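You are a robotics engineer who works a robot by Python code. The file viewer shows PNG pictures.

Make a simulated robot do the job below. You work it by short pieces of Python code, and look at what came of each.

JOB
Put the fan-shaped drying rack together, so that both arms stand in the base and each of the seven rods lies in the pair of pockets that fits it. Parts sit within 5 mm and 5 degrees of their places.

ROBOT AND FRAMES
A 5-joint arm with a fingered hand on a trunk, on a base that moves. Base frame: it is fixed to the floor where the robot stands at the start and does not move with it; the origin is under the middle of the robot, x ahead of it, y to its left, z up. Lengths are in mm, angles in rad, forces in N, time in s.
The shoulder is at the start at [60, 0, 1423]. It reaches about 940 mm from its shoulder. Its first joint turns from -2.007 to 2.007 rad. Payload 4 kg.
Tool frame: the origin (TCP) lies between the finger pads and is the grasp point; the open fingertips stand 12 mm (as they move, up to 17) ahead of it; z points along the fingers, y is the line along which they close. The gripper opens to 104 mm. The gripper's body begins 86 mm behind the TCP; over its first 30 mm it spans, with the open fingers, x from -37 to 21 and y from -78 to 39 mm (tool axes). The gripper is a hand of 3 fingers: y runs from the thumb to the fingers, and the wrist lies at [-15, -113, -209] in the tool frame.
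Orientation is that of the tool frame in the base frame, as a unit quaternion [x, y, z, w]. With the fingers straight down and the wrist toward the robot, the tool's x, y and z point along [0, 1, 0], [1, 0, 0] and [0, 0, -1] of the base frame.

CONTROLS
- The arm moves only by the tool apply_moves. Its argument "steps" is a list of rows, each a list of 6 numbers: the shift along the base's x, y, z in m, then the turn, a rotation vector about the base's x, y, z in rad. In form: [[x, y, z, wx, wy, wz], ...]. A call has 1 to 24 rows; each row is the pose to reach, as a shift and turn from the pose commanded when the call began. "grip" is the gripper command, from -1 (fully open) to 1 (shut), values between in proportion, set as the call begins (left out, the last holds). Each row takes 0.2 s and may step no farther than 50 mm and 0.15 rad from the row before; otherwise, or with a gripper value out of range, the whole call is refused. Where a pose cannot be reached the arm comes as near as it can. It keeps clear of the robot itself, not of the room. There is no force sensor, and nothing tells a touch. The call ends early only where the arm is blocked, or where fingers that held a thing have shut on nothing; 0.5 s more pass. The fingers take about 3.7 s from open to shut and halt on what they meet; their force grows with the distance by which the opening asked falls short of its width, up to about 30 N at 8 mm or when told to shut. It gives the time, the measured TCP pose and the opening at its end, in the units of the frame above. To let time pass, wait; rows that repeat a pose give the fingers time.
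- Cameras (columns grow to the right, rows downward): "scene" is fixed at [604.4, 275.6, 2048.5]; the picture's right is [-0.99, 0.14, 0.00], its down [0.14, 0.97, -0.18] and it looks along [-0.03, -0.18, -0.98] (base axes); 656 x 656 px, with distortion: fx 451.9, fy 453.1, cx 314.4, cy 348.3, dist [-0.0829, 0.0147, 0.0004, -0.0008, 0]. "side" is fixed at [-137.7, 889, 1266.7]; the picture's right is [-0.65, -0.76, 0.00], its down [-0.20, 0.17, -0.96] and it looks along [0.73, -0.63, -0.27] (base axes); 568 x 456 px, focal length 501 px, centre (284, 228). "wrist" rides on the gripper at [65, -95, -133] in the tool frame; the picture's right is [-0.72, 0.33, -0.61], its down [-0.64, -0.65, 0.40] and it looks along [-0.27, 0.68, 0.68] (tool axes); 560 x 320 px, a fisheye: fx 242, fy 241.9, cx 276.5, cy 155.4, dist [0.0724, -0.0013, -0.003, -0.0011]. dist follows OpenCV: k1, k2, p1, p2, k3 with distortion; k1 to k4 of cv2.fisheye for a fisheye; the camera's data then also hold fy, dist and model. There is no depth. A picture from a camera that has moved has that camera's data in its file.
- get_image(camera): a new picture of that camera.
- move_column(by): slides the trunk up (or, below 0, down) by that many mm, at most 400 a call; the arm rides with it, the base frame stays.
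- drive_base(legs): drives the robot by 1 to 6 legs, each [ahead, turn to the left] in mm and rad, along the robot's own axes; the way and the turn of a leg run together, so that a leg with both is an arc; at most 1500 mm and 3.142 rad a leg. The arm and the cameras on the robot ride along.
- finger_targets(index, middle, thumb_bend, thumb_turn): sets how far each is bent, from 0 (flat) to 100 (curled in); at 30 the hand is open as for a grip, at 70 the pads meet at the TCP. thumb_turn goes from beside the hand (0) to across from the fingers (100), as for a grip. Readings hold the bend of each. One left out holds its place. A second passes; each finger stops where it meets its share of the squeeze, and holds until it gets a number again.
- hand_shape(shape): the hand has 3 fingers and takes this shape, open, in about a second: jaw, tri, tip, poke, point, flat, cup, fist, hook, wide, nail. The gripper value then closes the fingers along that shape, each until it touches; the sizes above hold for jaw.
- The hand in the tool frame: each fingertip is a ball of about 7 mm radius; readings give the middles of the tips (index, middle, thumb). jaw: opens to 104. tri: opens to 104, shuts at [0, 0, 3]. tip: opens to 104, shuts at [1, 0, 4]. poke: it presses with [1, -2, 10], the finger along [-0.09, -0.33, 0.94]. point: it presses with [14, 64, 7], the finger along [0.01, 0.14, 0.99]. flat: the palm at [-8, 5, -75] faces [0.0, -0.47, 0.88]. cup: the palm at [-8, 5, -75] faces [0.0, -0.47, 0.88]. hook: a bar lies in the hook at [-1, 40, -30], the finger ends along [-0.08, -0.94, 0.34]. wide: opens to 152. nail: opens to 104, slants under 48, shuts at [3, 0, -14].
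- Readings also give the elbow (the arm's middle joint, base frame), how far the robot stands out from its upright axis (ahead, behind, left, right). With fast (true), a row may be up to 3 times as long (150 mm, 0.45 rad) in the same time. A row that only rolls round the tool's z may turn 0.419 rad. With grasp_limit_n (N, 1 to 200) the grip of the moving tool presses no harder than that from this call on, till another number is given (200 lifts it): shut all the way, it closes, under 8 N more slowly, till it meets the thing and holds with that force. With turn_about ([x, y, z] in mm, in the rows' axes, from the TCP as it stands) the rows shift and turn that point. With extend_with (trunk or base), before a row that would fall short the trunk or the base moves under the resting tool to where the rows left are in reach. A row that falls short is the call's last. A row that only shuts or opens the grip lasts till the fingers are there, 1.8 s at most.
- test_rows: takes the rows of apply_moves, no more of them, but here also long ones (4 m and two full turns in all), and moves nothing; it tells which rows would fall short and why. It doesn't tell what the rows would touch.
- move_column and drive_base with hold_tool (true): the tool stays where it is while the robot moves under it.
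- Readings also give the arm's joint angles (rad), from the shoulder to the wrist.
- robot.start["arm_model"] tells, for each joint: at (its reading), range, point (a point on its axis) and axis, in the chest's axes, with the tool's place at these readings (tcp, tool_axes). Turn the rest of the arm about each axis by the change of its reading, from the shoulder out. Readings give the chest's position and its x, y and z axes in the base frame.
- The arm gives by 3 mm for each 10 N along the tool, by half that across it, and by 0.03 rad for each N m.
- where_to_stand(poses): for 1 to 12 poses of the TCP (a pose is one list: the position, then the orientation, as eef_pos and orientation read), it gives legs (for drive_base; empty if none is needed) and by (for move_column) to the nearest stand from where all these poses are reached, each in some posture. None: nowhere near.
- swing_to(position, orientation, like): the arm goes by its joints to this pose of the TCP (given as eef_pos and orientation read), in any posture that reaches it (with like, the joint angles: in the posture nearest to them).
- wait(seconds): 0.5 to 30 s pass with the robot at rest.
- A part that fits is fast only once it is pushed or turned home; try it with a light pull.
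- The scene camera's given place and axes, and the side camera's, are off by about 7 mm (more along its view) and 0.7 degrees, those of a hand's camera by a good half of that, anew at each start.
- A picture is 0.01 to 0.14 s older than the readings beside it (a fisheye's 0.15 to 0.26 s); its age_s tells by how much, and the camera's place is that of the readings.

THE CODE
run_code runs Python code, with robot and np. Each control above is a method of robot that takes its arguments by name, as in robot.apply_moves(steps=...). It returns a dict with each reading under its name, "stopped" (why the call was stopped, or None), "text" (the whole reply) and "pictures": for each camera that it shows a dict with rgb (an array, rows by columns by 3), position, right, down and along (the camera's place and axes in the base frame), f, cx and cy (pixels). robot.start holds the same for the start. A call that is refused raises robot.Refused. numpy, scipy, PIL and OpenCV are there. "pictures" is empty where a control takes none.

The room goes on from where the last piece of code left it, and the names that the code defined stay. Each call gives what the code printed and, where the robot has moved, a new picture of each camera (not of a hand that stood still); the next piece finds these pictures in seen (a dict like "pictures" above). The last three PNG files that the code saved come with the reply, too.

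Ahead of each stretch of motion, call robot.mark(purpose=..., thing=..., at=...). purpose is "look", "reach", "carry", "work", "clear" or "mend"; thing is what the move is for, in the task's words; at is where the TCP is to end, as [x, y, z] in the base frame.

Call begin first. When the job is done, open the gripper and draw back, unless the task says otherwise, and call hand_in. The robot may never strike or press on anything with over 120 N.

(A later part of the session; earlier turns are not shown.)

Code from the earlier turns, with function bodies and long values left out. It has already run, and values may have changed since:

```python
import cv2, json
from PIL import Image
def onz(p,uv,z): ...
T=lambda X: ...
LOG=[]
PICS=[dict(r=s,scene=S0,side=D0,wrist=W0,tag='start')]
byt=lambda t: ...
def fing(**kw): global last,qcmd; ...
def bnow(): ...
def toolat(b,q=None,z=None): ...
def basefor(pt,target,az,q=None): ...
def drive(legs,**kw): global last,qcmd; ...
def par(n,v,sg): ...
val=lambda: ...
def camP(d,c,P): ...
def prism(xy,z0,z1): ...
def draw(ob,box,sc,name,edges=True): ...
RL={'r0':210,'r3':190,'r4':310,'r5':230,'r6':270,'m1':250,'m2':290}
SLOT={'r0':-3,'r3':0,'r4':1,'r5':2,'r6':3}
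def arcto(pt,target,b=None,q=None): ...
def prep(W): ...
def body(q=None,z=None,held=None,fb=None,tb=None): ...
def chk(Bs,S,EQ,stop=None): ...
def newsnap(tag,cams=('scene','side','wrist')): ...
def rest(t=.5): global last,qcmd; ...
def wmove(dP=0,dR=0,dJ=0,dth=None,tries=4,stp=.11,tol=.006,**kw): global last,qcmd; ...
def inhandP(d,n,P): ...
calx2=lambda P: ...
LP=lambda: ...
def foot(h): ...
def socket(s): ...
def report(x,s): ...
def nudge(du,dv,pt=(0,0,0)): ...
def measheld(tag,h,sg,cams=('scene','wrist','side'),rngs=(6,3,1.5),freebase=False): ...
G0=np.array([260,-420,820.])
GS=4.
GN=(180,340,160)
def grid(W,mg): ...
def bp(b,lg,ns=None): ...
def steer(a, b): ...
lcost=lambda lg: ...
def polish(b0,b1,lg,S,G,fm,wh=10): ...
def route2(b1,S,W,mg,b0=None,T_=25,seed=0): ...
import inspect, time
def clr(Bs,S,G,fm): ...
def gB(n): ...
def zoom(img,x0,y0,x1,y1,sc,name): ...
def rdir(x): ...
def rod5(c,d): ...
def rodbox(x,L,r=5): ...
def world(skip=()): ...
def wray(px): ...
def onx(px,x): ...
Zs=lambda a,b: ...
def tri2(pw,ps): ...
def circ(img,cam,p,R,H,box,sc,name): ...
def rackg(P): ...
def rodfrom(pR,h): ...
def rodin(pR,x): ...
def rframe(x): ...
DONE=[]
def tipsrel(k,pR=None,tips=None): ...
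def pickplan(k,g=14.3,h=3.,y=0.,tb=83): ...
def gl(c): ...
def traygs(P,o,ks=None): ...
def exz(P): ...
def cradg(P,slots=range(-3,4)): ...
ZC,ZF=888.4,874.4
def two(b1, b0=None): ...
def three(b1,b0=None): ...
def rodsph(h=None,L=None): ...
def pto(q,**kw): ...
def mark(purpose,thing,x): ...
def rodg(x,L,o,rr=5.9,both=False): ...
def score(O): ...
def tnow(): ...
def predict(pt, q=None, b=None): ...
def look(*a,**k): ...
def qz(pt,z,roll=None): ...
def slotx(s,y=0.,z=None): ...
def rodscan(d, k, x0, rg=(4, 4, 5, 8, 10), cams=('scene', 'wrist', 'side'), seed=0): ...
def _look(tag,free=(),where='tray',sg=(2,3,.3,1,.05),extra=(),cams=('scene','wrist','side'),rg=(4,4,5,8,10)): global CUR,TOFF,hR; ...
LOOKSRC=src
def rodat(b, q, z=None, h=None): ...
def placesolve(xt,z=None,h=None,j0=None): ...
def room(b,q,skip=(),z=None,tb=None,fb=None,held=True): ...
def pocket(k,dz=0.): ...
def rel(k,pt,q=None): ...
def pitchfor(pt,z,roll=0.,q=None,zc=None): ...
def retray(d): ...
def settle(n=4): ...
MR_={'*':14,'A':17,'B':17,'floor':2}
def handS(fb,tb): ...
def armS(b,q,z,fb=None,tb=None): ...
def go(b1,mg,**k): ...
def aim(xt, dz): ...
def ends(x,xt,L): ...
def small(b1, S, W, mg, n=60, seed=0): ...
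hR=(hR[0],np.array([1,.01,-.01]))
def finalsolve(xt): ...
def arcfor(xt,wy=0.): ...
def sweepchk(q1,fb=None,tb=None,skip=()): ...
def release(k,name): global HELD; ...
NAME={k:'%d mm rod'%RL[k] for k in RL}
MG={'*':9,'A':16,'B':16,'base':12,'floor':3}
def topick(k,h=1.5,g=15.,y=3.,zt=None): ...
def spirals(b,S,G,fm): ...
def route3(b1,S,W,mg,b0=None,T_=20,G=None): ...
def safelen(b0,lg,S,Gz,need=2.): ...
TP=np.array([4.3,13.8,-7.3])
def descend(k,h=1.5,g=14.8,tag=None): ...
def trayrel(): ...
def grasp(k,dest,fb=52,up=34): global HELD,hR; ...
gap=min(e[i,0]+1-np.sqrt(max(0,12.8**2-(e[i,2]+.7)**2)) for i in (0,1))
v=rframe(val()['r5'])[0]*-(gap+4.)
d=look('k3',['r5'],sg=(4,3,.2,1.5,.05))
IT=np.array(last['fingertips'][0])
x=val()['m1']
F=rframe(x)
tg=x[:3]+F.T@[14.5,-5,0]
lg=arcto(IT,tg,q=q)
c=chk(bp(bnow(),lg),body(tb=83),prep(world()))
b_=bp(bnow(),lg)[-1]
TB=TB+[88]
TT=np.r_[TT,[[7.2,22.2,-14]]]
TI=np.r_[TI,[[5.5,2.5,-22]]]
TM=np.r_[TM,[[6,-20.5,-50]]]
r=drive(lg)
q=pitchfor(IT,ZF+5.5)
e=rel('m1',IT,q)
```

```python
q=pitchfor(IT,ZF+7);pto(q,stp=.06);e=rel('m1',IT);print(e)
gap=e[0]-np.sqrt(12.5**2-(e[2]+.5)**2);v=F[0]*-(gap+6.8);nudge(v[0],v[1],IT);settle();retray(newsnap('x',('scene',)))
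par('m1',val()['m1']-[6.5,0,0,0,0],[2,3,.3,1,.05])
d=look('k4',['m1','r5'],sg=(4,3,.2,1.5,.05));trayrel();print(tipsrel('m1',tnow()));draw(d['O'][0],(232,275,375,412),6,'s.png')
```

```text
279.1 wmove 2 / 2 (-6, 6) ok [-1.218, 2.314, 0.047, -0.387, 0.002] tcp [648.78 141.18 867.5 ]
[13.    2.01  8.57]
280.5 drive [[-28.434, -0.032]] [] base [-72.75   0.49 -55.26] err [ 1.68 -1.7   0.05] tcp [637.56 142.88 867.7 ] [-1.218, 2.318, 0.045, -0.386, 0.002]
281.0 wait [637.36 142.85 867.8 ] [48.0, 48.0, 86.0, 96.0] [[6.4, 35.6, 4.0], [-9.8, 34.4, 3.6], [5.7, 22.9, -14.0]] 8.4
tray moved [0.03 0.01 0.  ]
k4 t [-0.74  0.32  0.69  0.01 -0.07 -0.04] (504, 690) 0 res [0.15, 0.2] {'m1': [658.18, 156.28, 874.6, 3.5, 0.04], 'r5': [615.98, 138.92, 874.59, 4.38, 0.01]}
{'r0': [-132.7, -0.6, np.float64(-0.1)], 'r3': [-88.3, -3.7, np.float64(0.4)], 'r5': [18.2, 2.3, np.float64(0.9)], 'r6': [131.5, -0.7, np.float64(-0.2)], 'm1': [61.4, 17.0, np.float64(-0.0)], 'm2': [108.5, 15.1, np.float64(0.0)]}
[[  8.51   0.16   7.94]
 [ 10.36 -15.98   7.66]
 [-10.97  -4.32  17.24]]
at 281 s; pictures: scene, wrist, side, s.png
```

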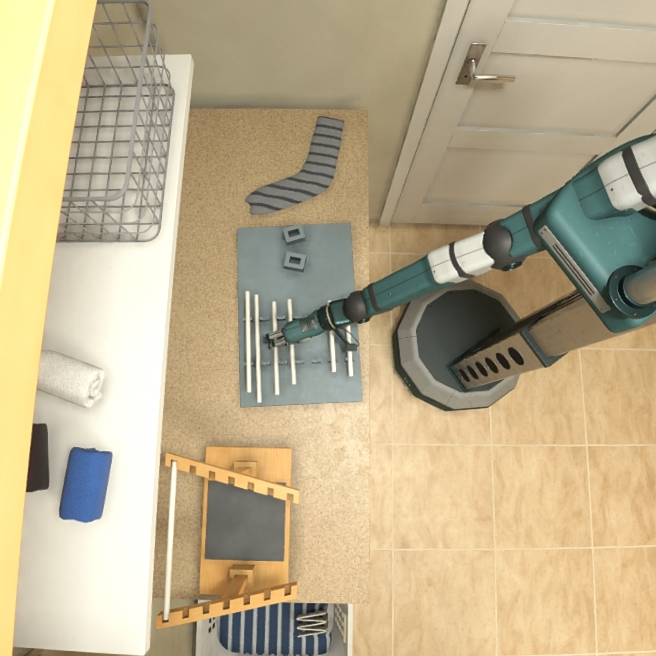

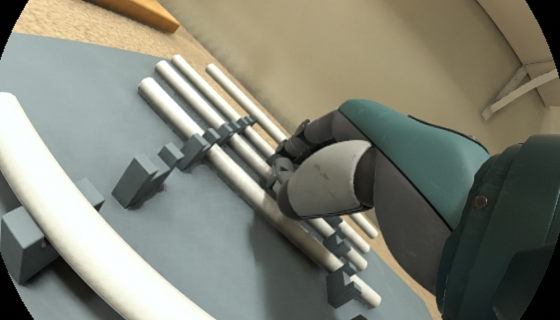

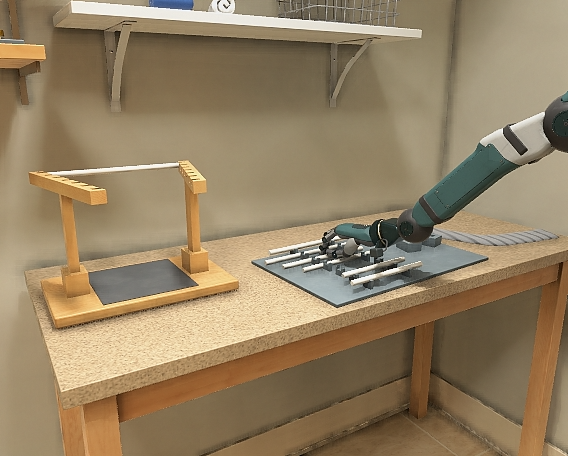

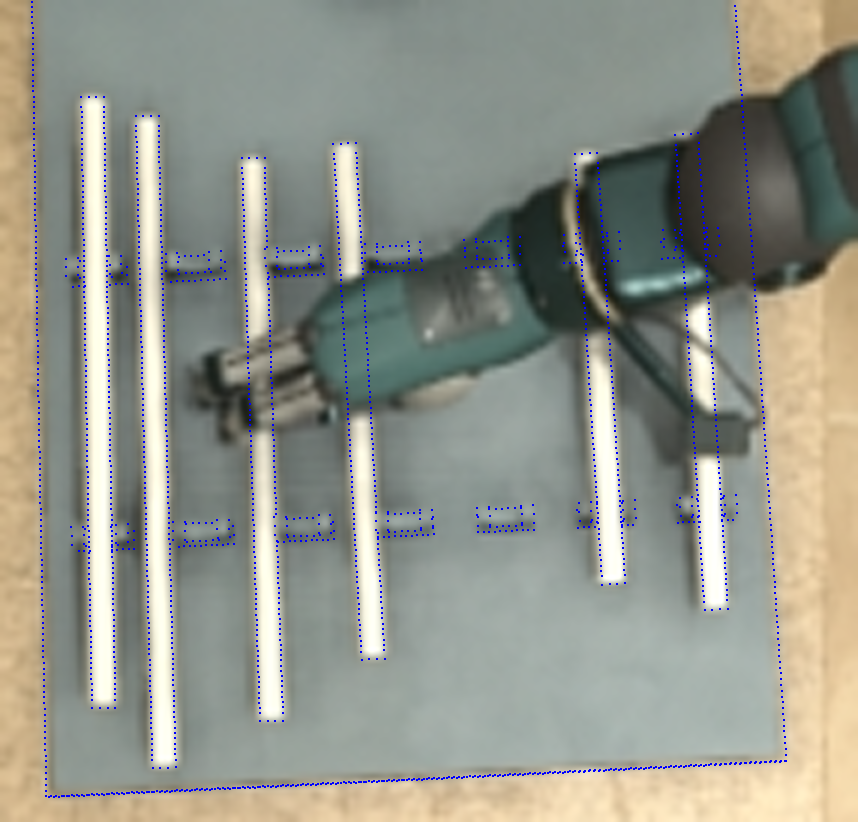

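```python
mark('reach',NAME['r6'],val()['r6'])
pto(pitchfor(TP,ZC+30));fing(index=41,middle=41,thumb_bend=82)
e=topick('r6',g=17.5)
d=descend('r6',h=2,g=17.5)
```

```text
282.0 wmove 2 / 2 (-7, 7) ok [-1.216, 2.327, 0.03, -0.555, 0.002] tcp [654.84 146.84 905.8 ]
282.8 fing {'index': 41, 'middle': 41, 'thumb_bend': 82} None [41.0, 41.0, 82.0, 100.0] [[6.1, 43.2, 4.0], [-11.8, 44.3, 3.5], [4.6, 14.1, -8.4]] 17.6
route 904 [[201.6, -0.34], [-204.81, -0.36], [-122.66, 0.5]] 0
 path {'crad': 18.2, 'stands': 22.3, 'r6': 14.5}
297.7 drive [[201.599, -0.34], [-204.81, -0.357], [-122.66, 0.5]] [] base [-25.78 139.97 -65.93] err [-0.84 -1.68  0.62] tcp [717.99 149.23 905.4 ] [-1.216, 2.318, 0.044, -0.564, 0.002]
thumb lands [-17.37   9.58   1.8 ] azimuth 0.41738878242738586
ar682 t [-0.83 -0.58  0.65  0.11 -0.18  0.06] (457, 622) 0 res [0.16, 0.18] {'r6': [729.36, 143.16, 888.78, 3.28, 0.05], 'm2': [705.71, 157.59, 874.64, 3.74, 0.06]}
thumb lands [-18.66   9.1    1.99]
298.4 drive [[2.938, 0.004]] [] base [-23.54 135.58 -65.74] err [ 1.04 -1.71 -0.02] tcp [718.83 146.02 904.7 ] [-1.216, 2.318, 0.044, -0.564, 0.002]
thumb lands [-16.57   7.04   1.99]
{'r6': 1.4, 'm2': 2.2}
299.2 wmove 2 / 2 (-5, 9) ok [-1.218, 2.318, 0.045, -0.433, 0.003] tcp [704.49 147.52 876.3 ]
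299.7 wait [704.59 147.53 876.6 ] [41.0, 41.0, 82.0, 100.0] [[6.1, 43.2, 4.0], [-11.8, 44.3, 3.5], [4.6, 14.1, -8.4]] 17.4
br683 t [-0.06  0.49  0.96  0.08 -0.12  0.07] (515, 687) 0 res [0.16, 0.2] {}
[[ 13.46  12.3    8.42]
 [ 14.36  -5.59   9.37]
 [-17.72  10.4    3.21]] [-17.37  10.11   2.12]
at 300 s; pictures: scene, wrist, side, w.png
```

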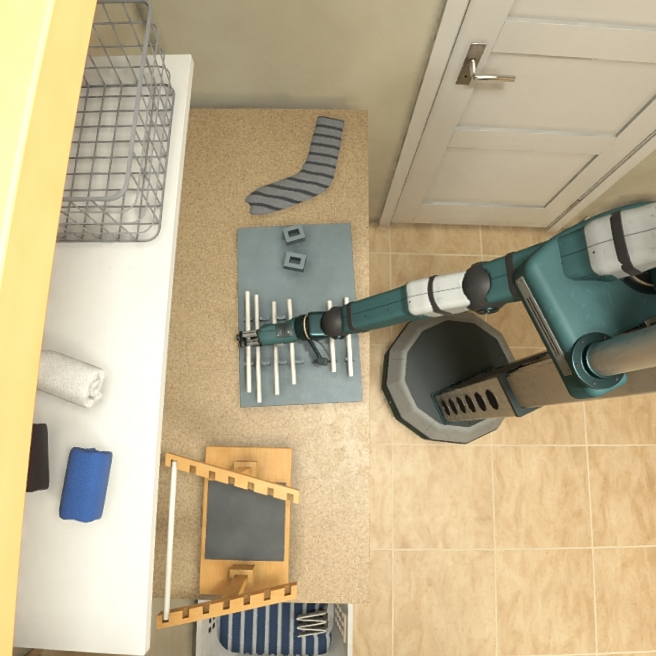

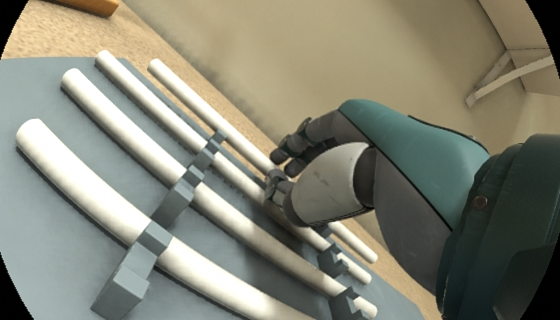

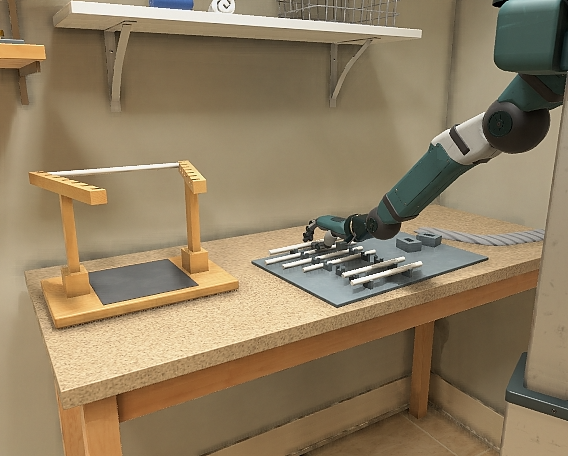

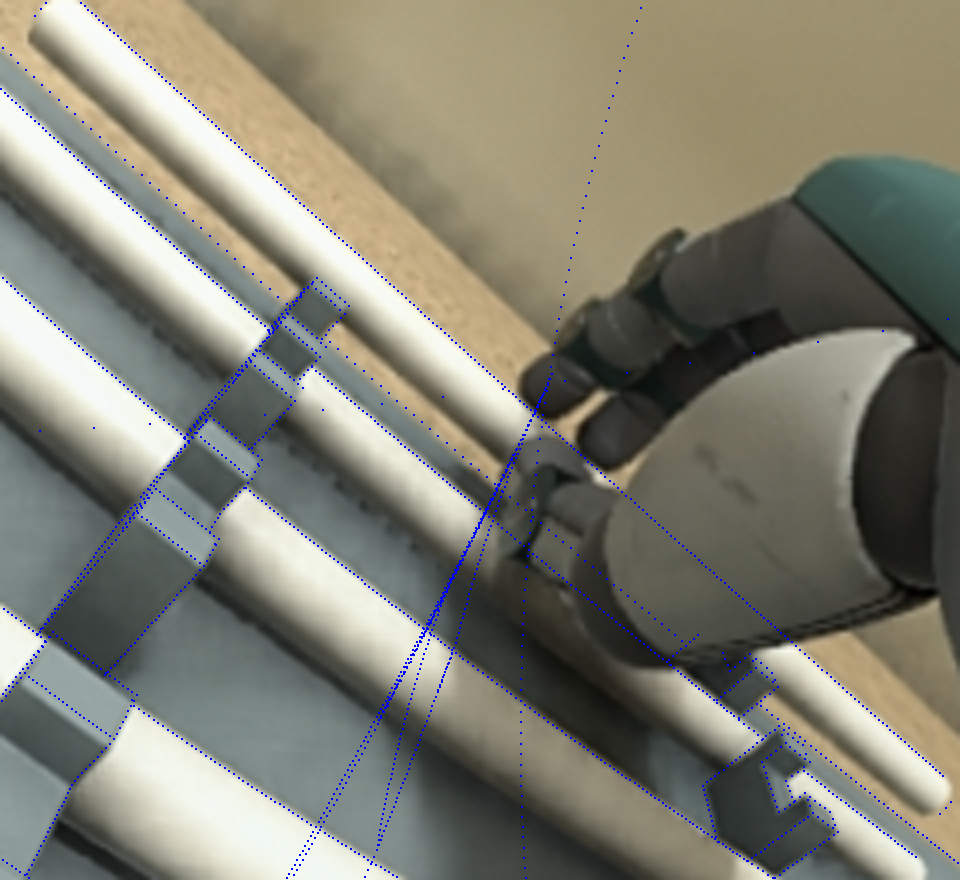

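```python
def closeup(k,y=3.,extra=0.):
    x=val()[k];F=rframe(x);e=F@(predict(TP)-x[:3]);gap=-e[0]-np.sqrt(13.2**2-e[2]**2)+extra
    if gap>1.5: v=F.T@[gap,np.clip(y-e[1],-5,5),0];nudge(v[0],v[1],TP)
    print('thumb at',F@(predict(TP)-x[:3]),last['fingertips'][2])
closeup('r6')
xt=slotx(0,0);d=grasp('r6',xt,up=28)
b1,q1=placesolve(xt+[1,0,4,0,0]);go(b1,{**MG,'*':8})
q,e=aim(xt,4);e=rframe(xt)@e[:3];print(e)
if abs(e[0]-1)>1.3: v=rframe(xt)[0]*(1-e[0]);nudge(v[0],v[1],hR[0])
pto(aim(xt,13)[0]);settle()
d=look('k5');print(aim(xt,4)[1],rframe(xt)@aim(xt,4)[1][:3],sweepchk(aim(xt,3)[0]))
```

```text
301.1 drive [[11.493, 0.008]] [] base [-19.71 127.09 -65.35] err [ 0.32  1.16 -0.05] tcp [709.84 142.11 876.9 ] [-1.216, 2.323, 0.035, -0.428, 0.003]
thumb at [-13.09   4.12   1.9 ] [3.9, 14.9, -8.7]
302.4 fing {'index': 52, 'middle': 52} None [52.0, 52.0, 79.0, 100.0] [[6.1, 29.3, 3.2], [-11.0, 29.7, 3.8], [4.1, 12.3, -5.6]] 5.9
303.1 wmove 2 / 2 (-4, 8) ok [-1.218, 2.32, 0.042, -0.552, 0.002] tcp [721.98 142.29 902.3 ]
303.6 wait [721.88 142.27 902.3 ] [53.0, 55.0, 79.0, 100.0] [[5.7, 30.1, 4.3], [-10.7, 26.9, 3.1], [5.0, 10.6, -5.3]] 5.9
tray moved [ 0.46  0.02 -0.  ]
gr685 t [ 0.59 -0.18  0.21 -0.09 -0.2  -0.17] (392, 494) 75 res [0.15, 0.21] {'r6': [738.64, 143.42, 911.8, -5.89, 3.54]}
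 in hand [ 0.04 19.16  3.18] [10.03  3.61] [[5.7, 30.1, 4.3], [-10.7, 26.9, 3.1], [5.0, 10.6, -5.3]]
[[  8.02   7.55   5.63]
 [  7.72  -9.2    5.57]
 [-12.68   2.84   0.92]]
route 1245 [[261.6, -0.62], [126.89, 0.83], [-312.6, -0.06]] 0
 path {'crad': 11.0, 'stands': 18.2, 'r5': 15.1, 'm1': 18.9, 'm2': 15.2}
317.5 drive [[261.601, -0.62], [126.891, 0.833], [-312.602, -0.06]] [] base [-138.84    3.69  -56.81] err [ 1.96 -3.48 -0.2 ] tcp [590.79 128.39 903.  ] [-1.216, 2.323, 0.038, -0.55, 0.002]
[ 3.13 -7.72  4.  ]
318.3 drive [[-5.32, -0.006]] [] base [-141.65    7.79  -57.12] err [ 0.1  -0.36  0.04] tcp [589.75 128.52 902.9 ] [-1.216, 2.321, 0.038, -0.55, 0.002]
319.0 wmove 1 / 1 (-3, 9) ok [-1.216, 2.32, 0.044, -0.506, -0.058] tcp [584.06 126.17 891.6 ]
319.5 wait [583.16 127.33 890.  ] [57.0, 52.0, 82.0, 100.0] [[8.2, 23.6, 3.9], [-10.7, 31.0, 4.2], [0.8, 14.7, -7.9]] 1.5
320.0 wait [585.43 126.49 891.8 ] [57.0, 52.0, 82.0, 100.0] [[8.2, 23.6, 3.9], [-10.7, 31.0, 4.2], [0.8, 14.7, -7.9]] 1.5
320.5 wait [585.23 126.46 891.7 ] [57.0, 52.0, 82.0, 100.0] [[8.2, 23.6, 3.9], [-10.7, 31.0, 4.2], [0.8, 14.7, -7.9]] 1.5
k5 t [-0.74  0.1   0.35  0.02 -0.07 -0.02] (395, 504) 21 res [0.17, 0.24] {'r6': [604.14, 132.69, 895.6, -2.02, -1.11]}
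 in hand [ 0.73 19.47  9.15] [13.53  7.62] [[8.2, 23.6, 3.9], [-10.7, 31.0, 4.2], [0.8, 14.7, -7.9]]
[ 4.66 -2.48  4.   -5.95  0.  ] [ 4.5  -2.76  4.  ] {'table': 20.2, 'tray': 15.9, 'crad': -3.5, 'stands': 49.6, 'r0': 35.3, 'r3': 17.2, 'r5': 4.4, 'm1': 30.3}
at 320 s; pictures: scene, wrist, side, w.png
```

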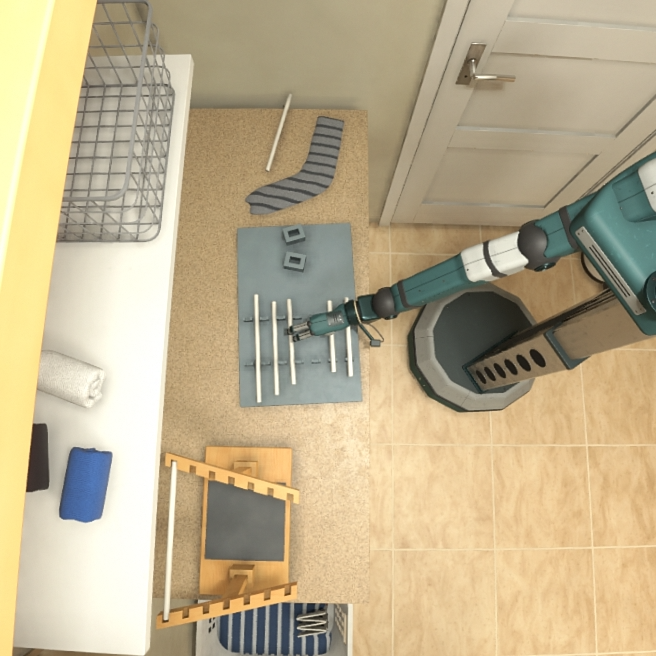

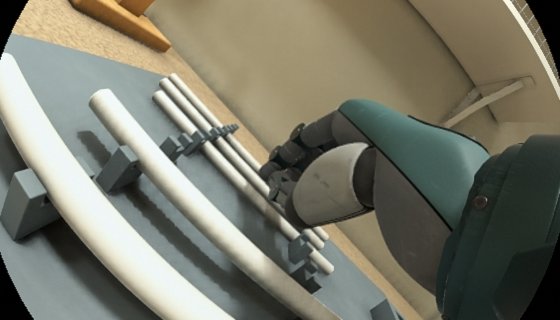

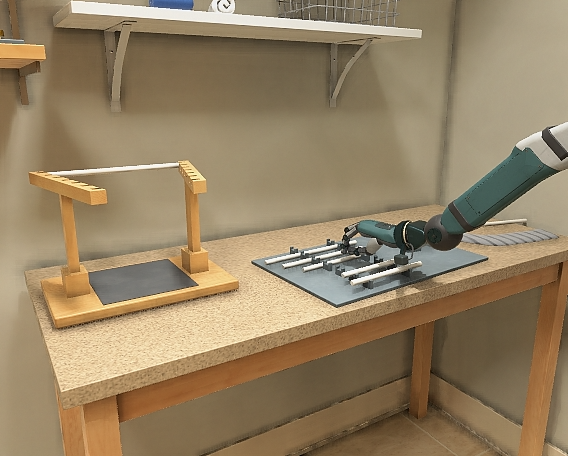

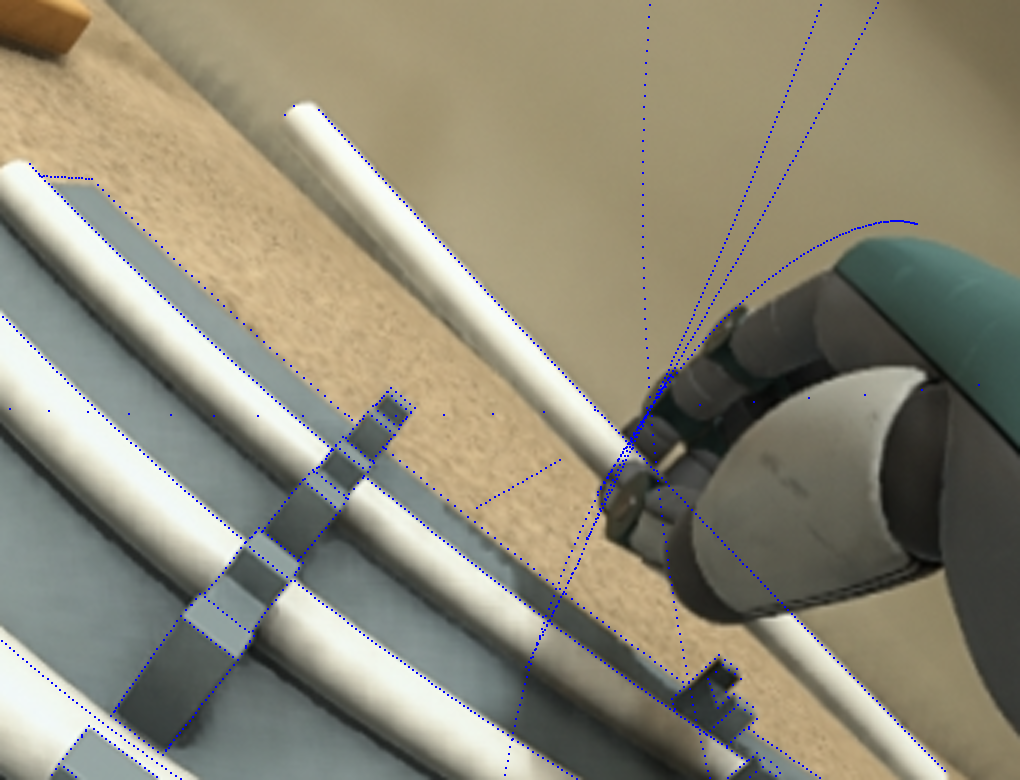

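```python
HELD=None
for l in LOG[-8:]: print(l['time'],l['bend'],l['fingertips'],l['width'],l['stopped'])
ims=[]
for i in range(4):
    rest(1.);ims.append(robot.get_image(camera='scene')['pictures']['scene']['rgb'][70:260,170:400])
Image.fromarray(cv2.resize(np.vstack([np.hstack(ims[:2]),np.hstack(ims[2:])]),None,fx=2.6,fy=2.6,interpolation=cv2.INTER_CUBIC)).save('s.png')
```

```text
303.1 [53.0, 55.0, 79.0, 100.0] [[5.7, 30.1, 4.3], [-10.7, 26.9, 3.1], [5.0, 10.6, -5.3]] 5.9 None
303.6 [53.0, 55.0, 79.0, 100.0] [[5.7, 30.1, 4.3], [-10.7, 26.9, 3.1], [5.0, 10.6, -5.3]] 5.9 None
317.5 [57.0, 52.0, 82.0, 100.0] [[8.2, 23.6, 3.9], [-10.7, 31.0, 4.2], [0.8, 14.7, -7.9]] 1.5 None
318.3 [57.0, 52.0, 82.0, 100.0] [[8.2, 23.6, 3.9], [-10.7, 31.0, 4.2], [0.8, 14.7, -7.9]] 1.5 None
319.0 [57.0, 52.0, 82.0, 100.0] [[8.2, 23.6, 3.9], [-10.7, 31.0, 4.2], [0.8, 14.7, -7.9]] 1.5 None
319.5 [57.0, 52.0, 82.0, 100.0] [[8.2, 23.6, 3.9], [-10.7, 31.0, 4.2], [0.8, 14.7, -7.9]] 1.5 None
320.0 [57.0, 52.0, 82.0, 100.0] [[8.2, 23.6, 3.9], [-10.7, 31.0, 4.2], [0.8, 14.7, -7.9]] 1.5 None
320.5 [57.0, 52.0, 82.0, 100.0] [[8.2, 23.6, 3.9], [-10.7, 31.0, 4.2], [0.8, 14.7, -7.9]] 1.5 None
321.5 wait [585.23 126.46 891.7 ] [57.0, 52.0, 82.0, 100.0] [[8.2, 23.6, 3.9], [-10.7, 31.0, 4.2], [0.8, 14.7, -7.9]] 1.5
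322.5 wait [585.23 126.46 891.7 ] [57.0, 52.0, 82.0, 100.0] [[8.2, 23.6, 3.9], [-10.7, 31.0, 4.2], [0.8, 14.7, -7.9]] 1.5
323.5 wait [585.23 126.46 891.7 ] [57.0, 52.0, 82.0, 100.0] [[8.2, 23.6, 3.9], [-10.7, 31.0, 4.2], [0.8, 14.7, -7.9]] 1.5
324.5 wait [585.23 126.46 891.7 ] [57.0, 52.0, 82.0, 100.0] [[8.2, 23.6, 3.9], [-10.7, 31.0, 4.2], [0.8, 14.7, -7.9]] 1.5
at 324 s; pictures: scene, wrist, side, s.png
```

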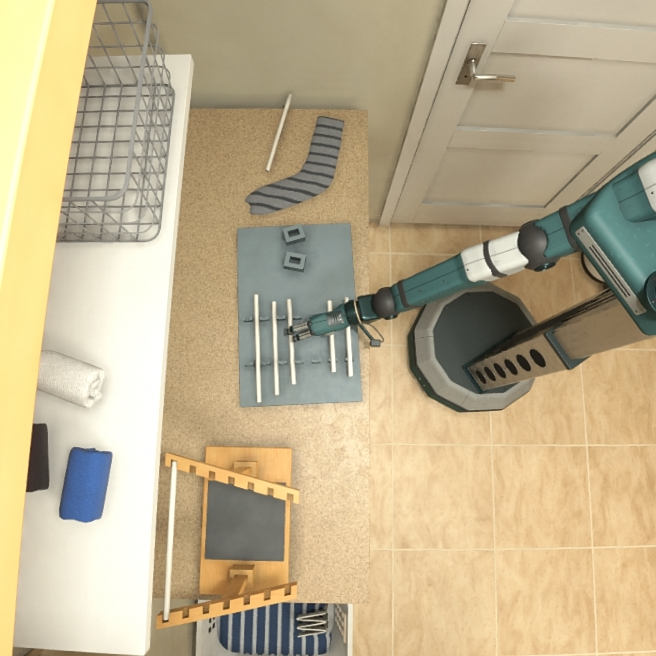

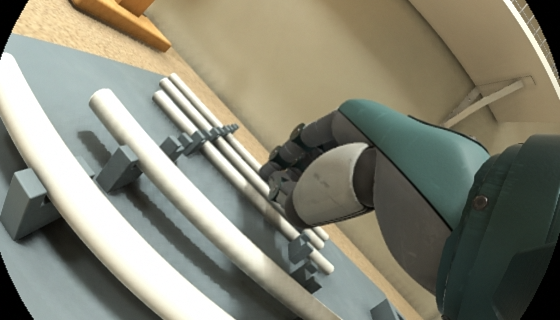

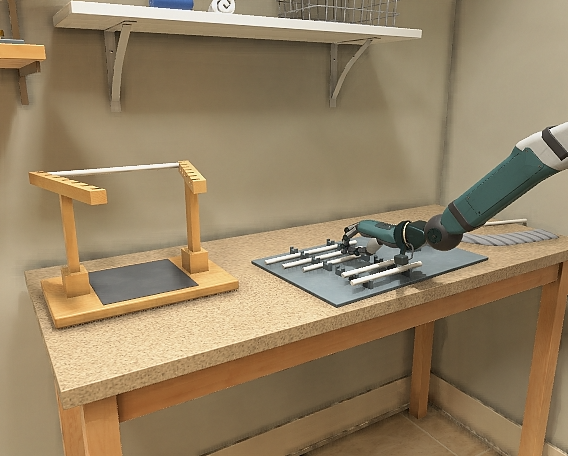

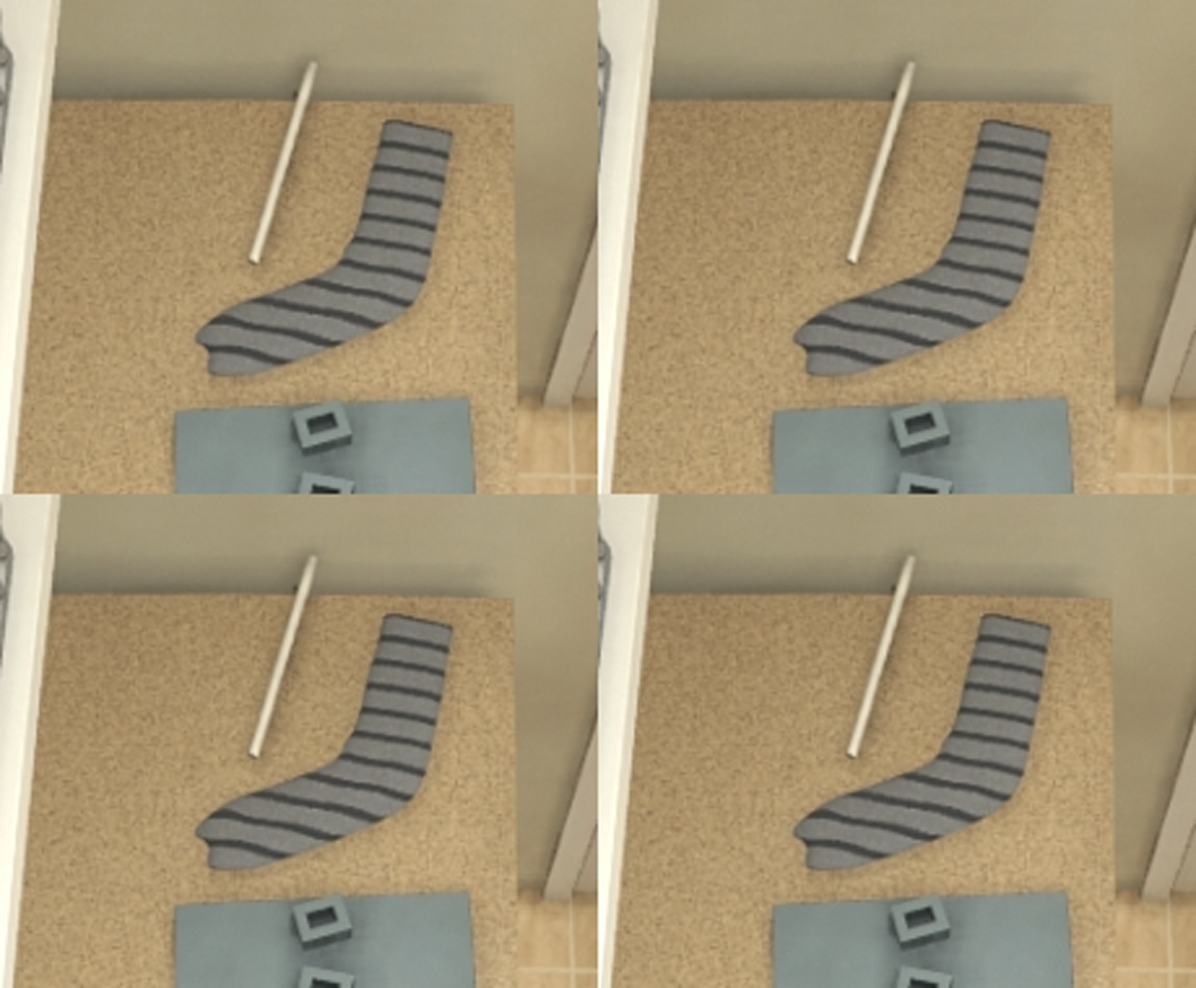

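```python
d=newsnap('W1');P=val();cam=camP(d,'scene',P)
e1,e2=[T(onz(cam,p,869.)).reshape(3) for p in ((267.8,170.5),(290.3,94.5))];print(e1,e2,np.linalg.norm(e1-e2))
x,s=rodscan(d,'r6',rod5((e1+e2)/2,e1-e2),(4,6,3,2,.3),('scene',));par('r6',x,[3,3,1,1,.1]);print(x,s)
b_=bp(np.array([-19.71,127.09,-65.35]),[[261.6,-.62]])[-1];xr=rodfrom(toolat(b_,[-1.218,2.32,.042,-.552,.002]),(np.array([0,19.2,3.2]),np.array([.983,.174,.063])));print('rod at end of leg 1',xr,xr[:3]-135*rdir(xr))
a=byt('B12')['scene']['rgb'][90:230,230:380];b_=d['scene']['rgb'][90:230,230:380]
Image.fromarray(cv2.resize(np.hstack([a,b_]),None,fx=4,fy=4,interpolation=cv2.INTER_CUBIC)).save('s.png')
zoom(byt('B12')['side']['rgb'],430,205,568,265,8,'d.png')
print([T(onz(cam,p,872.)).reshape(3).round().tolist() for p in ((318,116),(344,120),(333,186),(290,208),(252,214),(245,198),(299,172),(306,160))])
print('door handle',[T(onz(cam,p,1030.)).reshape(3).round().tolist() for p in ((470,75),(515,77))],'floor line',[T(onz(cam,p,0.)).reshape(3).round().tolist() for p in ((385,226),(480,226),(553,232),(600,232))])
```

```text
[ 696.24 -364.02  869.  ] [ 637.63 -625.59  869.  ] 268.0605070360475
[ 667.85 -497.91  869.33  -12.96    0.04] 34.32513210878595
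rod at end of leg 1 [ 638.05 -554.58  911.38  -41.18    3.63] [ 549.34 -655.98  902.83]
[[553.0, -548.0, 872.0], [475.0, -535.0, 872.0], [507.0, -315.0, 872.0], [629.0, -244.0, 872.0], [736.0, -225.0, 872.0], [758.0, -274.0, 872.0], [605.0, -358.0, 872.0], [586.0, -398.0, 872.0]]
door handle [[143.0, -567.0, 1030.0], [18.0, -568.0, 1030.0]] floor line [[217.0, -613.0, 0.0], [-256.0, -625.0, 0.0], [-629.0, -606.0, 0.0], [-880.0, -616.0, 0.0]]
at 324 s; pictures: s.png, d.png
```

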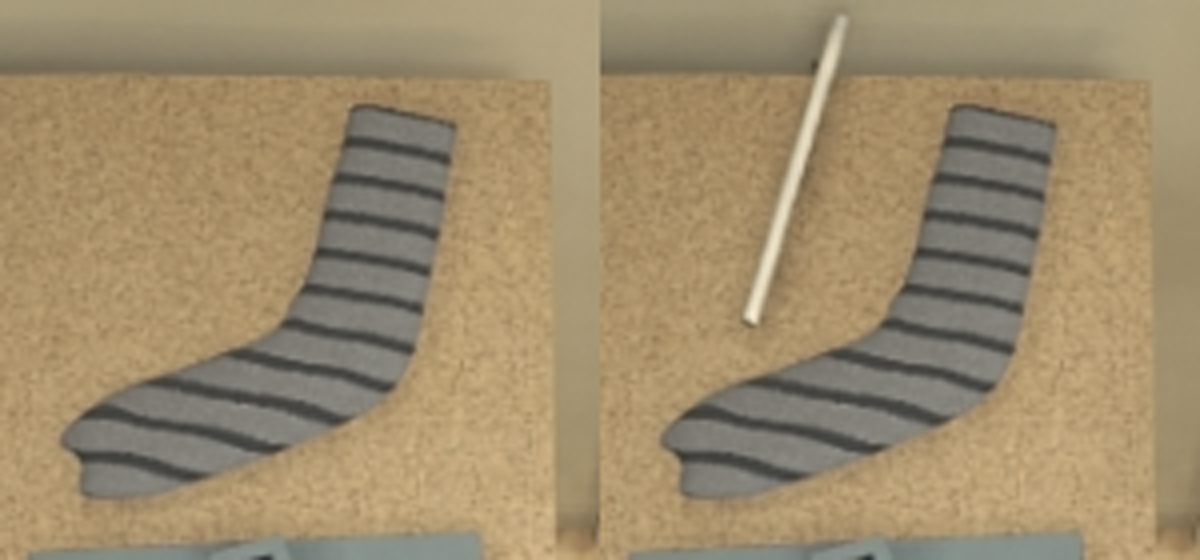

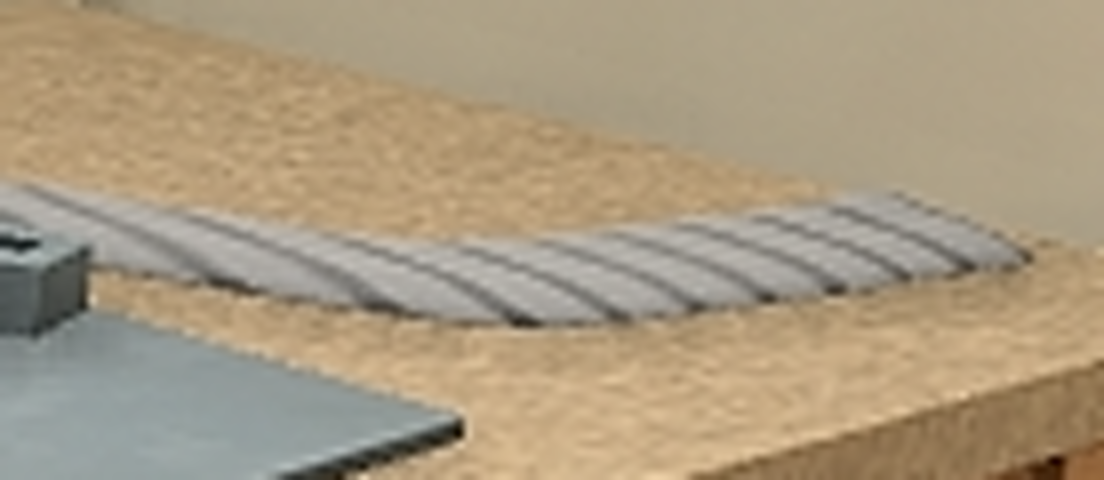

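```python
print(G0,GS,GN,G0+GS*np.array(GN))
_w2=world
def world(skip=()):
    W=_w2(skip)
    W['wall']=[prism([[-600,-800],[1100,-800],[1100,-627],[-600,-627]],0,2000),prism([[1000,-800],[1200,-800],[1200,1500],[1000,1500]],0,2000)]
    W['door']=[prism([[150,-700],[290,-700],[290,-600],[150,-600]],0,2000),prism([[0,-700],[175,-700],[175,-545],[0,-545]],920,1140)]
    W['sock']=[prism([[473,-540],[555,-553],[607,-355],[505,-310]],860,875),prism([[505,-315],[605,-362],[762,-277],[738,-220]],860,875)]
    return W
G0=np.array([-100.,-720,830]);GS=5.;GN=(230,400,130)
t0=time.time();G=grid(world(),MG);print(time.time()-t0,G.shape)
MG['wall']=MG['door']=MR_['wall']=MR_['door']=30
par('r6',[667.6,-496.5,868.6,-12.9,0],[3,3,1,1,.05]);SLOT.pop('r6');AWAY=['r6']
for h in (2,4,6,8):
    qp,t,tg=pickplan('m2',g=np.sqrt(13.3**2-h*h),h=h,y=0);b_=basefor(t,tg,3.5,qp);print(h,{k:v for k,v in room(b_,qp,fb=42,tb=83).items() if v<12})
```

```text
[ 260. -420.  820.] 4.0 (180, 340, 160) [ 980.  940. 1460.]
1.2593553066253662 (230, 400, 130)
2 {'table': 4.9, 'tray': 0.6, 'm1': -5.3, 'm2': -0.3}
4 {'table': 6.8, 'tray': 2.5, 'm1': -3.6, 'm2': -0.7}
6 {'table': 8.7, 'tray': 4.5, 'm1': -1.9, 'm2': -0.8}
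8 {'table': 10.7, 'tray': 6.4, 'm1': -0.2, 'm2': -0.2}
at 324 s; pictures: none, as the robot has not moved
```

```python
exec(LOOKSRC.replace("ks=[k for k in RL if k==HELD or (k in DONE)==bo]","ks=[k for k in RL if k==HELD or ((k in DONE)==bo and k not in AWAY)]"))
exec(inspect.getsource(retray).replace("k not in DONE]","k not in DONE+AWAY]"))
mark('reach',NAME['m2'],val()['m2'])
pto(pitchfor(TP,ZC+30));fing(index=41,middle=41,thumb_bend=82)
e=topick('m2',h=9.5,g=13.5,y=0)
```

```text
325.0 wmove 1 / 1 (-3, 9) ok [-1.218, 2.321, 0.037, -0.557, -0.002] tcp [589.17 130.25 904.7 ]
325.9 fing {'index': 41, 'middle': 41, 'thumb_bend': 82} None [41.0, 41.0, 83.0, 100.0] [[6.2, 45.7, 4.6], [-11.2, 45.0, 4.4], [0.8, 14.7, -7.9]] 17.8
route 1135 [[265.84, -0.46], [-302.09, -0.36], [-91.07, 0.66]] 0
 path {'crad': 19.3, 'stands': 15.8}
345.5 drive [[265.837, -0.46], [-302.093, -0.36], [-91.072, 0.66]] [] base [-41.79 148.58 -66.65] err [-0.77  0.18 -0.4 ] tcp [699.66 147.33 903.8 ] [-1.218, 2.32, 0.045, -0.56, 0.003]
thumb lands [-14.6   -4.54   9.8 ] azimuth -0.5950492797956848
at 346 s; pictures: scene, wrist, side
```

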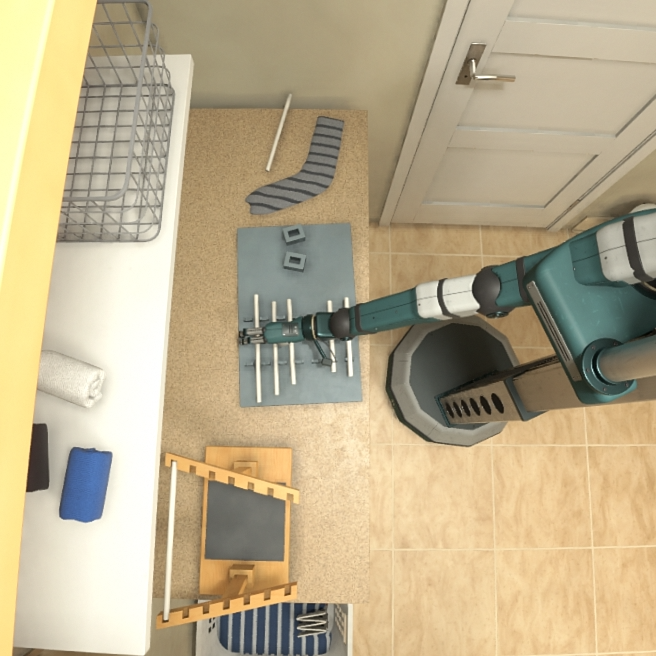

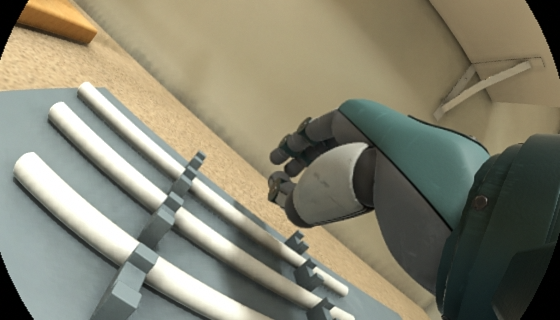

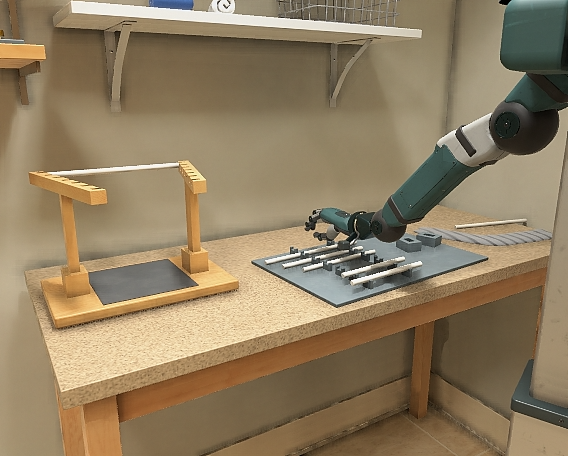

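```python
TP=np.array([1.5,14.3,-7.7]);TT[6]=TP
def descend(k,h=1.5,g=17.5,y=2.):
    d=look('a'+k+str(len(PICS)),[a for a in RL if a not in DONE+AWAY and val()[a][0]>val()[k][0]-55],sg=(1.5,2,.2,.5,.05))
    x=val()[k];F=rframe(x);q=qz(TP,x[2]+h,0.);e=F@(predict(TP,q)-x[:3]);print('thumb lands',e)
    if abs(e[0]+g)>1.5: v=F.T@[-g-e[0],y-e[1],0];nudge(v[0],v[1],TP);q=qz(TP,x[2]+h,0.);print('thumb lands',F@(predict(TP,q)-x[:3]))
    print({a:v for a,v in sweepchk(q,tb=83).items() if v<8})
    pto(q,stp=.07);settle();d=look('b'+k+str(len(PICS)));print(tipsrel(k,tnow()),F@(predict(TP)-x[:3]));draw(d['O'][1],(140,60,380,280),4,'w.png');return d
d=descend('m2',h=8.5,g=12.8,y=0);zoom(d['side']['rgb'],280,215,380,280,11,'d.png')
```

```text
am288 t [ 0.38  0.01  0.52  0.05 -0.18  0.07] (442, 621) 0 res [0.17, 0.17] {'m1': [658.87, 155.9, 874.71, 3.62, 0.05], 'm2': [706.24, 157.07, 874.76, 3.81, 0.06]}
thumb lands [-16.26  -7.58   8.51]
346.4 drive [[7.693, 0.02]] [] base [-39.52 142.17 -65.51] err [-0.85  0.62 -0.  ] tcp [702.98 154.87 904.5 ] [-1.218, 2.32, 0.045, -0.56, 0.003]
thumb lands [-13.6    0.37   8.5 ]
{'tray': 5.6, 'm1': -2.1, 'm2': 1.2}
347.6 wmove 3 / 3 (-6, 10) ok [-1.218, 2.318, 0.045, -0.4, 0.005] tcp [685.99 153.39 868.3 ]
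348.1 wait [685.88 153.47 868.7 ] [41.0, 41.0, 83.0, 100.0] [[6.2, 45.7, 4.6], [-11.2, 45.0, 4.4], [0.8, 14.7, -7.9]] 17.8
bm289 t [ 0.02  0.27  1.03 -0.02 -0.05 -0.02] (432, 595) 0 res [0.2, 0.22] {}
[[ 20.51   4.43  14.29]
 [ 19.9  -12.97  14.04]
 [-12.51  -1.13   9.3 ]] [-12.76  -0.43   8.92]
at 348 s; pictures: scene, wrist, side, w.png, d.png
```

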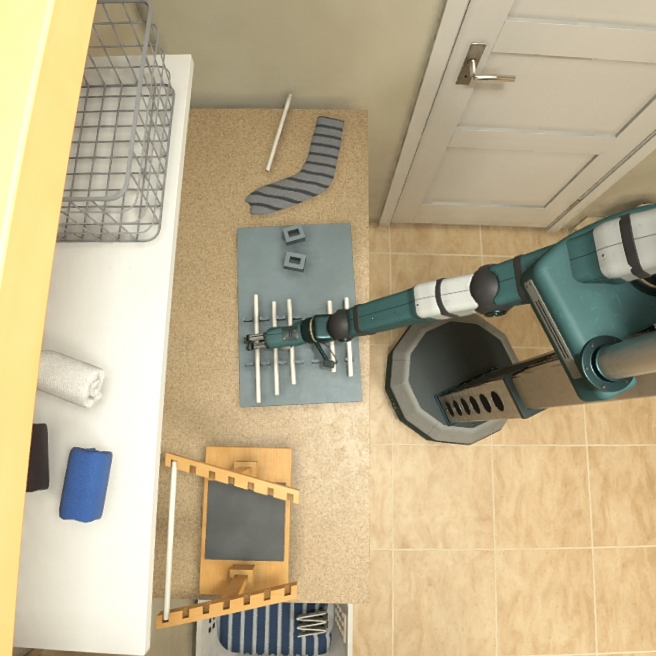

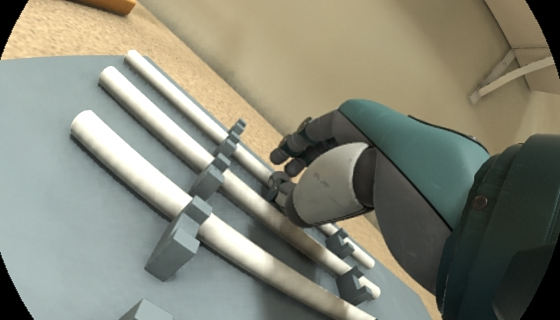

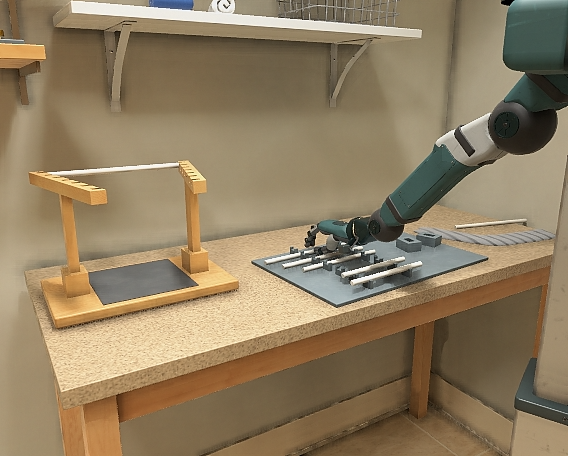

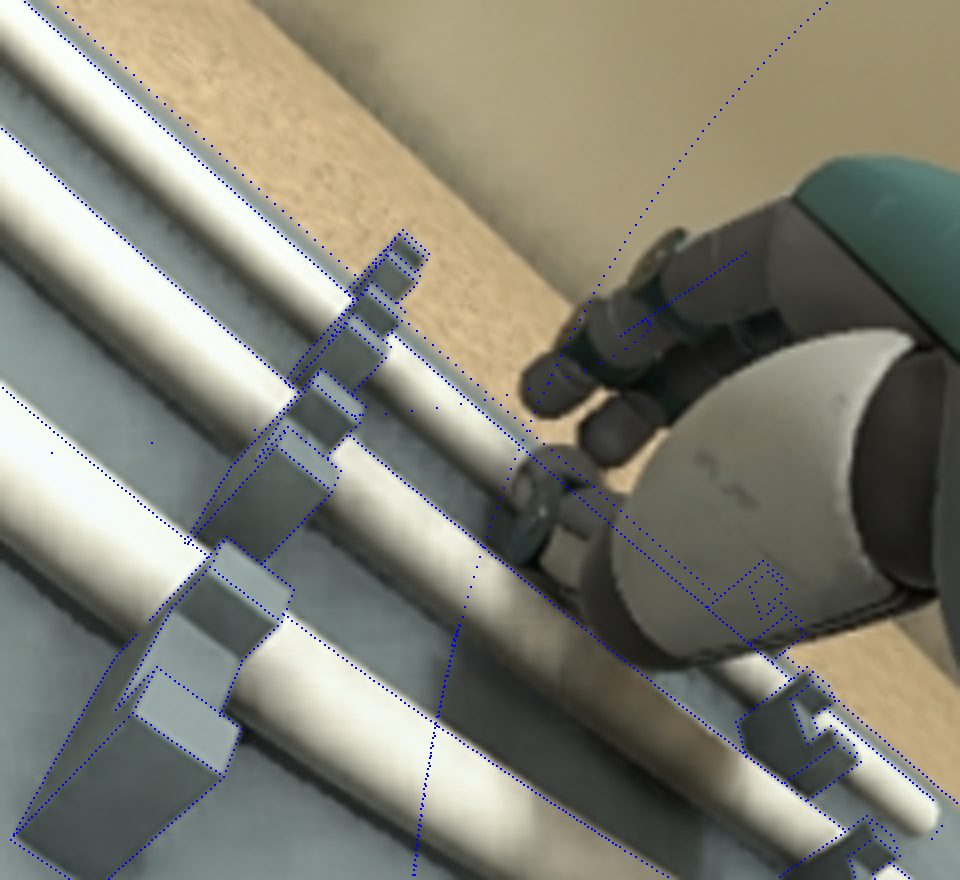

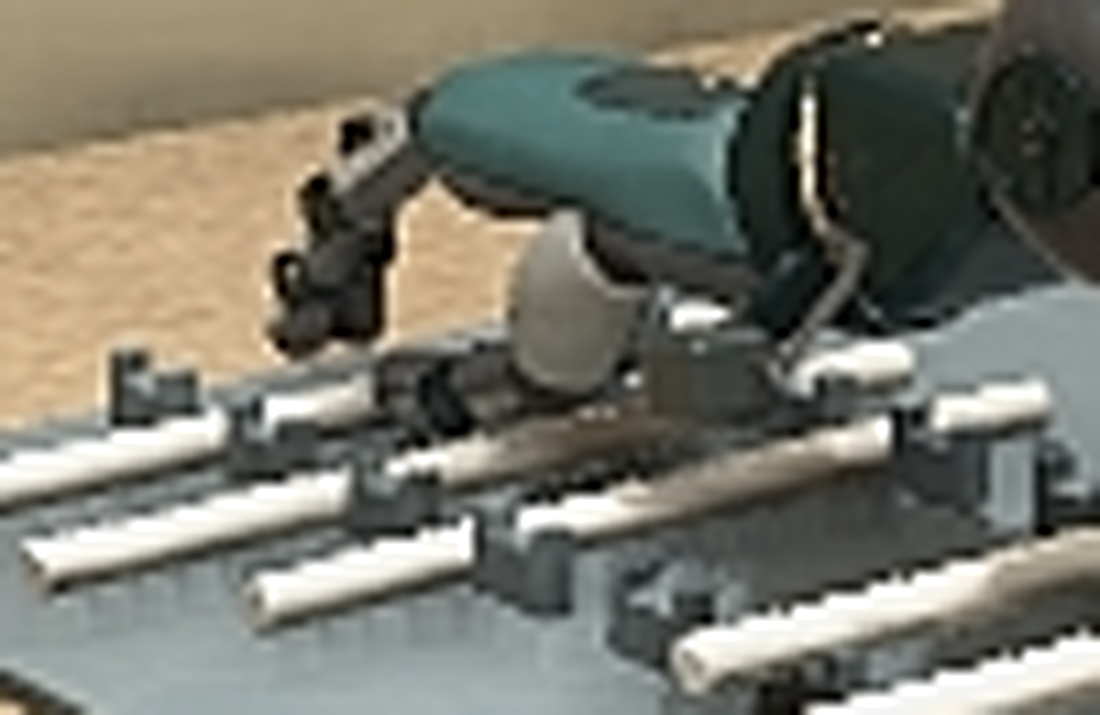

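```python
F=rframe(val()['m2']);v=F[0]*8.3;nudge(v[0],v[1],TP)
pto(qz(TP,ZF+5.2));settle();retray(newsnap('x',('scene',)))
par('m2',val()['m2']+[5,0,0,0,0],[2,3,.3,1,.05])
d=look('k6',['m1','m2'],sg=(4,3,.2,1.5,.05));trayrel();print(tipsrel('m2',tnow()));draw(d['O'][1],(140,60,380,280),4,'w.png');draw(d['O'][0],(232,275,375,412),6,'s.png')
```

```text
349.2 drive [[20.958, 0.027]] [] base [-30.26 120.38 -63.96] err [ 0.42 -1.85  0.04] tcp [694.31 153.34 868.8 ] [-1.216, 2.318, 0.045, -0.4, 0.005]
349.9 wmove 1 / 1 (-7, 9) ok [-1.216, 2.32, 0.04, -0.374, 0.005] tcp [691.88 152.13 866.3 ]
350.4 wait [691.37 153.36 867.7 ] [41.0, 41.0, 83.0, 100.0] [[6.2, 45.7, 4.6], [-11.2, 45.0, 4.4], [4.4, 14.6, -8.9]] 17.9
351.0 wait [691.16 153.43 867.4 ] [41.0, 41.0, 83.0, 100.0] [[6.2, 45.7, 4.6], [-11.2, 45.0, 4.4], [4.6, 14.3, -7.7]] 17.7
351.5 wait [690.7  153.76 865.9 ] [41.0, 41.0, 83.0, 100.0] [[6.2, 45.7, 4.6], [-11.2, 45.0, 4.4], [4.6, 16.4, -9.6]] 16.9
352.1 wait [693.24 153.67 867.3 ] [41.0, 41.0, 85.0, 100.0] [[6.2, 45.7, 4.6], [-11.2, 45.0, 4.4], [3.5, 13.7, -9.4]] 18.7
tray moved [ 0.3  -0.28 -0.38]
k6 t [ 0.01 -0.04 -0.04  0.31  0.18 -0.06] (134, 269) 0 res [0.23, 0.34] {'m1': [656.84, 156.31, 874.87, 3.71, 0.05], 'm2': [715.79, 156.05, 874.77, 2.91, 0.08]}
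{'r0': [-132.7, -0.6, np.float64(-0.1)], 'r3': [-88.3, -3.7, np.float64(0.4)], 'r5': [18.2, 2.3, np.float64(0.9)], 'r6': [34.1, -634.6, np.float64(-16.0)], 'm1': [59.2, 17.8, np.float64(0.6)], 'm2': [118.0, 14.4, np.float64(-0.2)]}
[[ 18.55   6.72   9.89]
 [ 18.64 -10.69   9.53]
 [-16.07   2.47   6.64]]
at 353 s; pictures: scene, wrist, side, w.png, s.png
```

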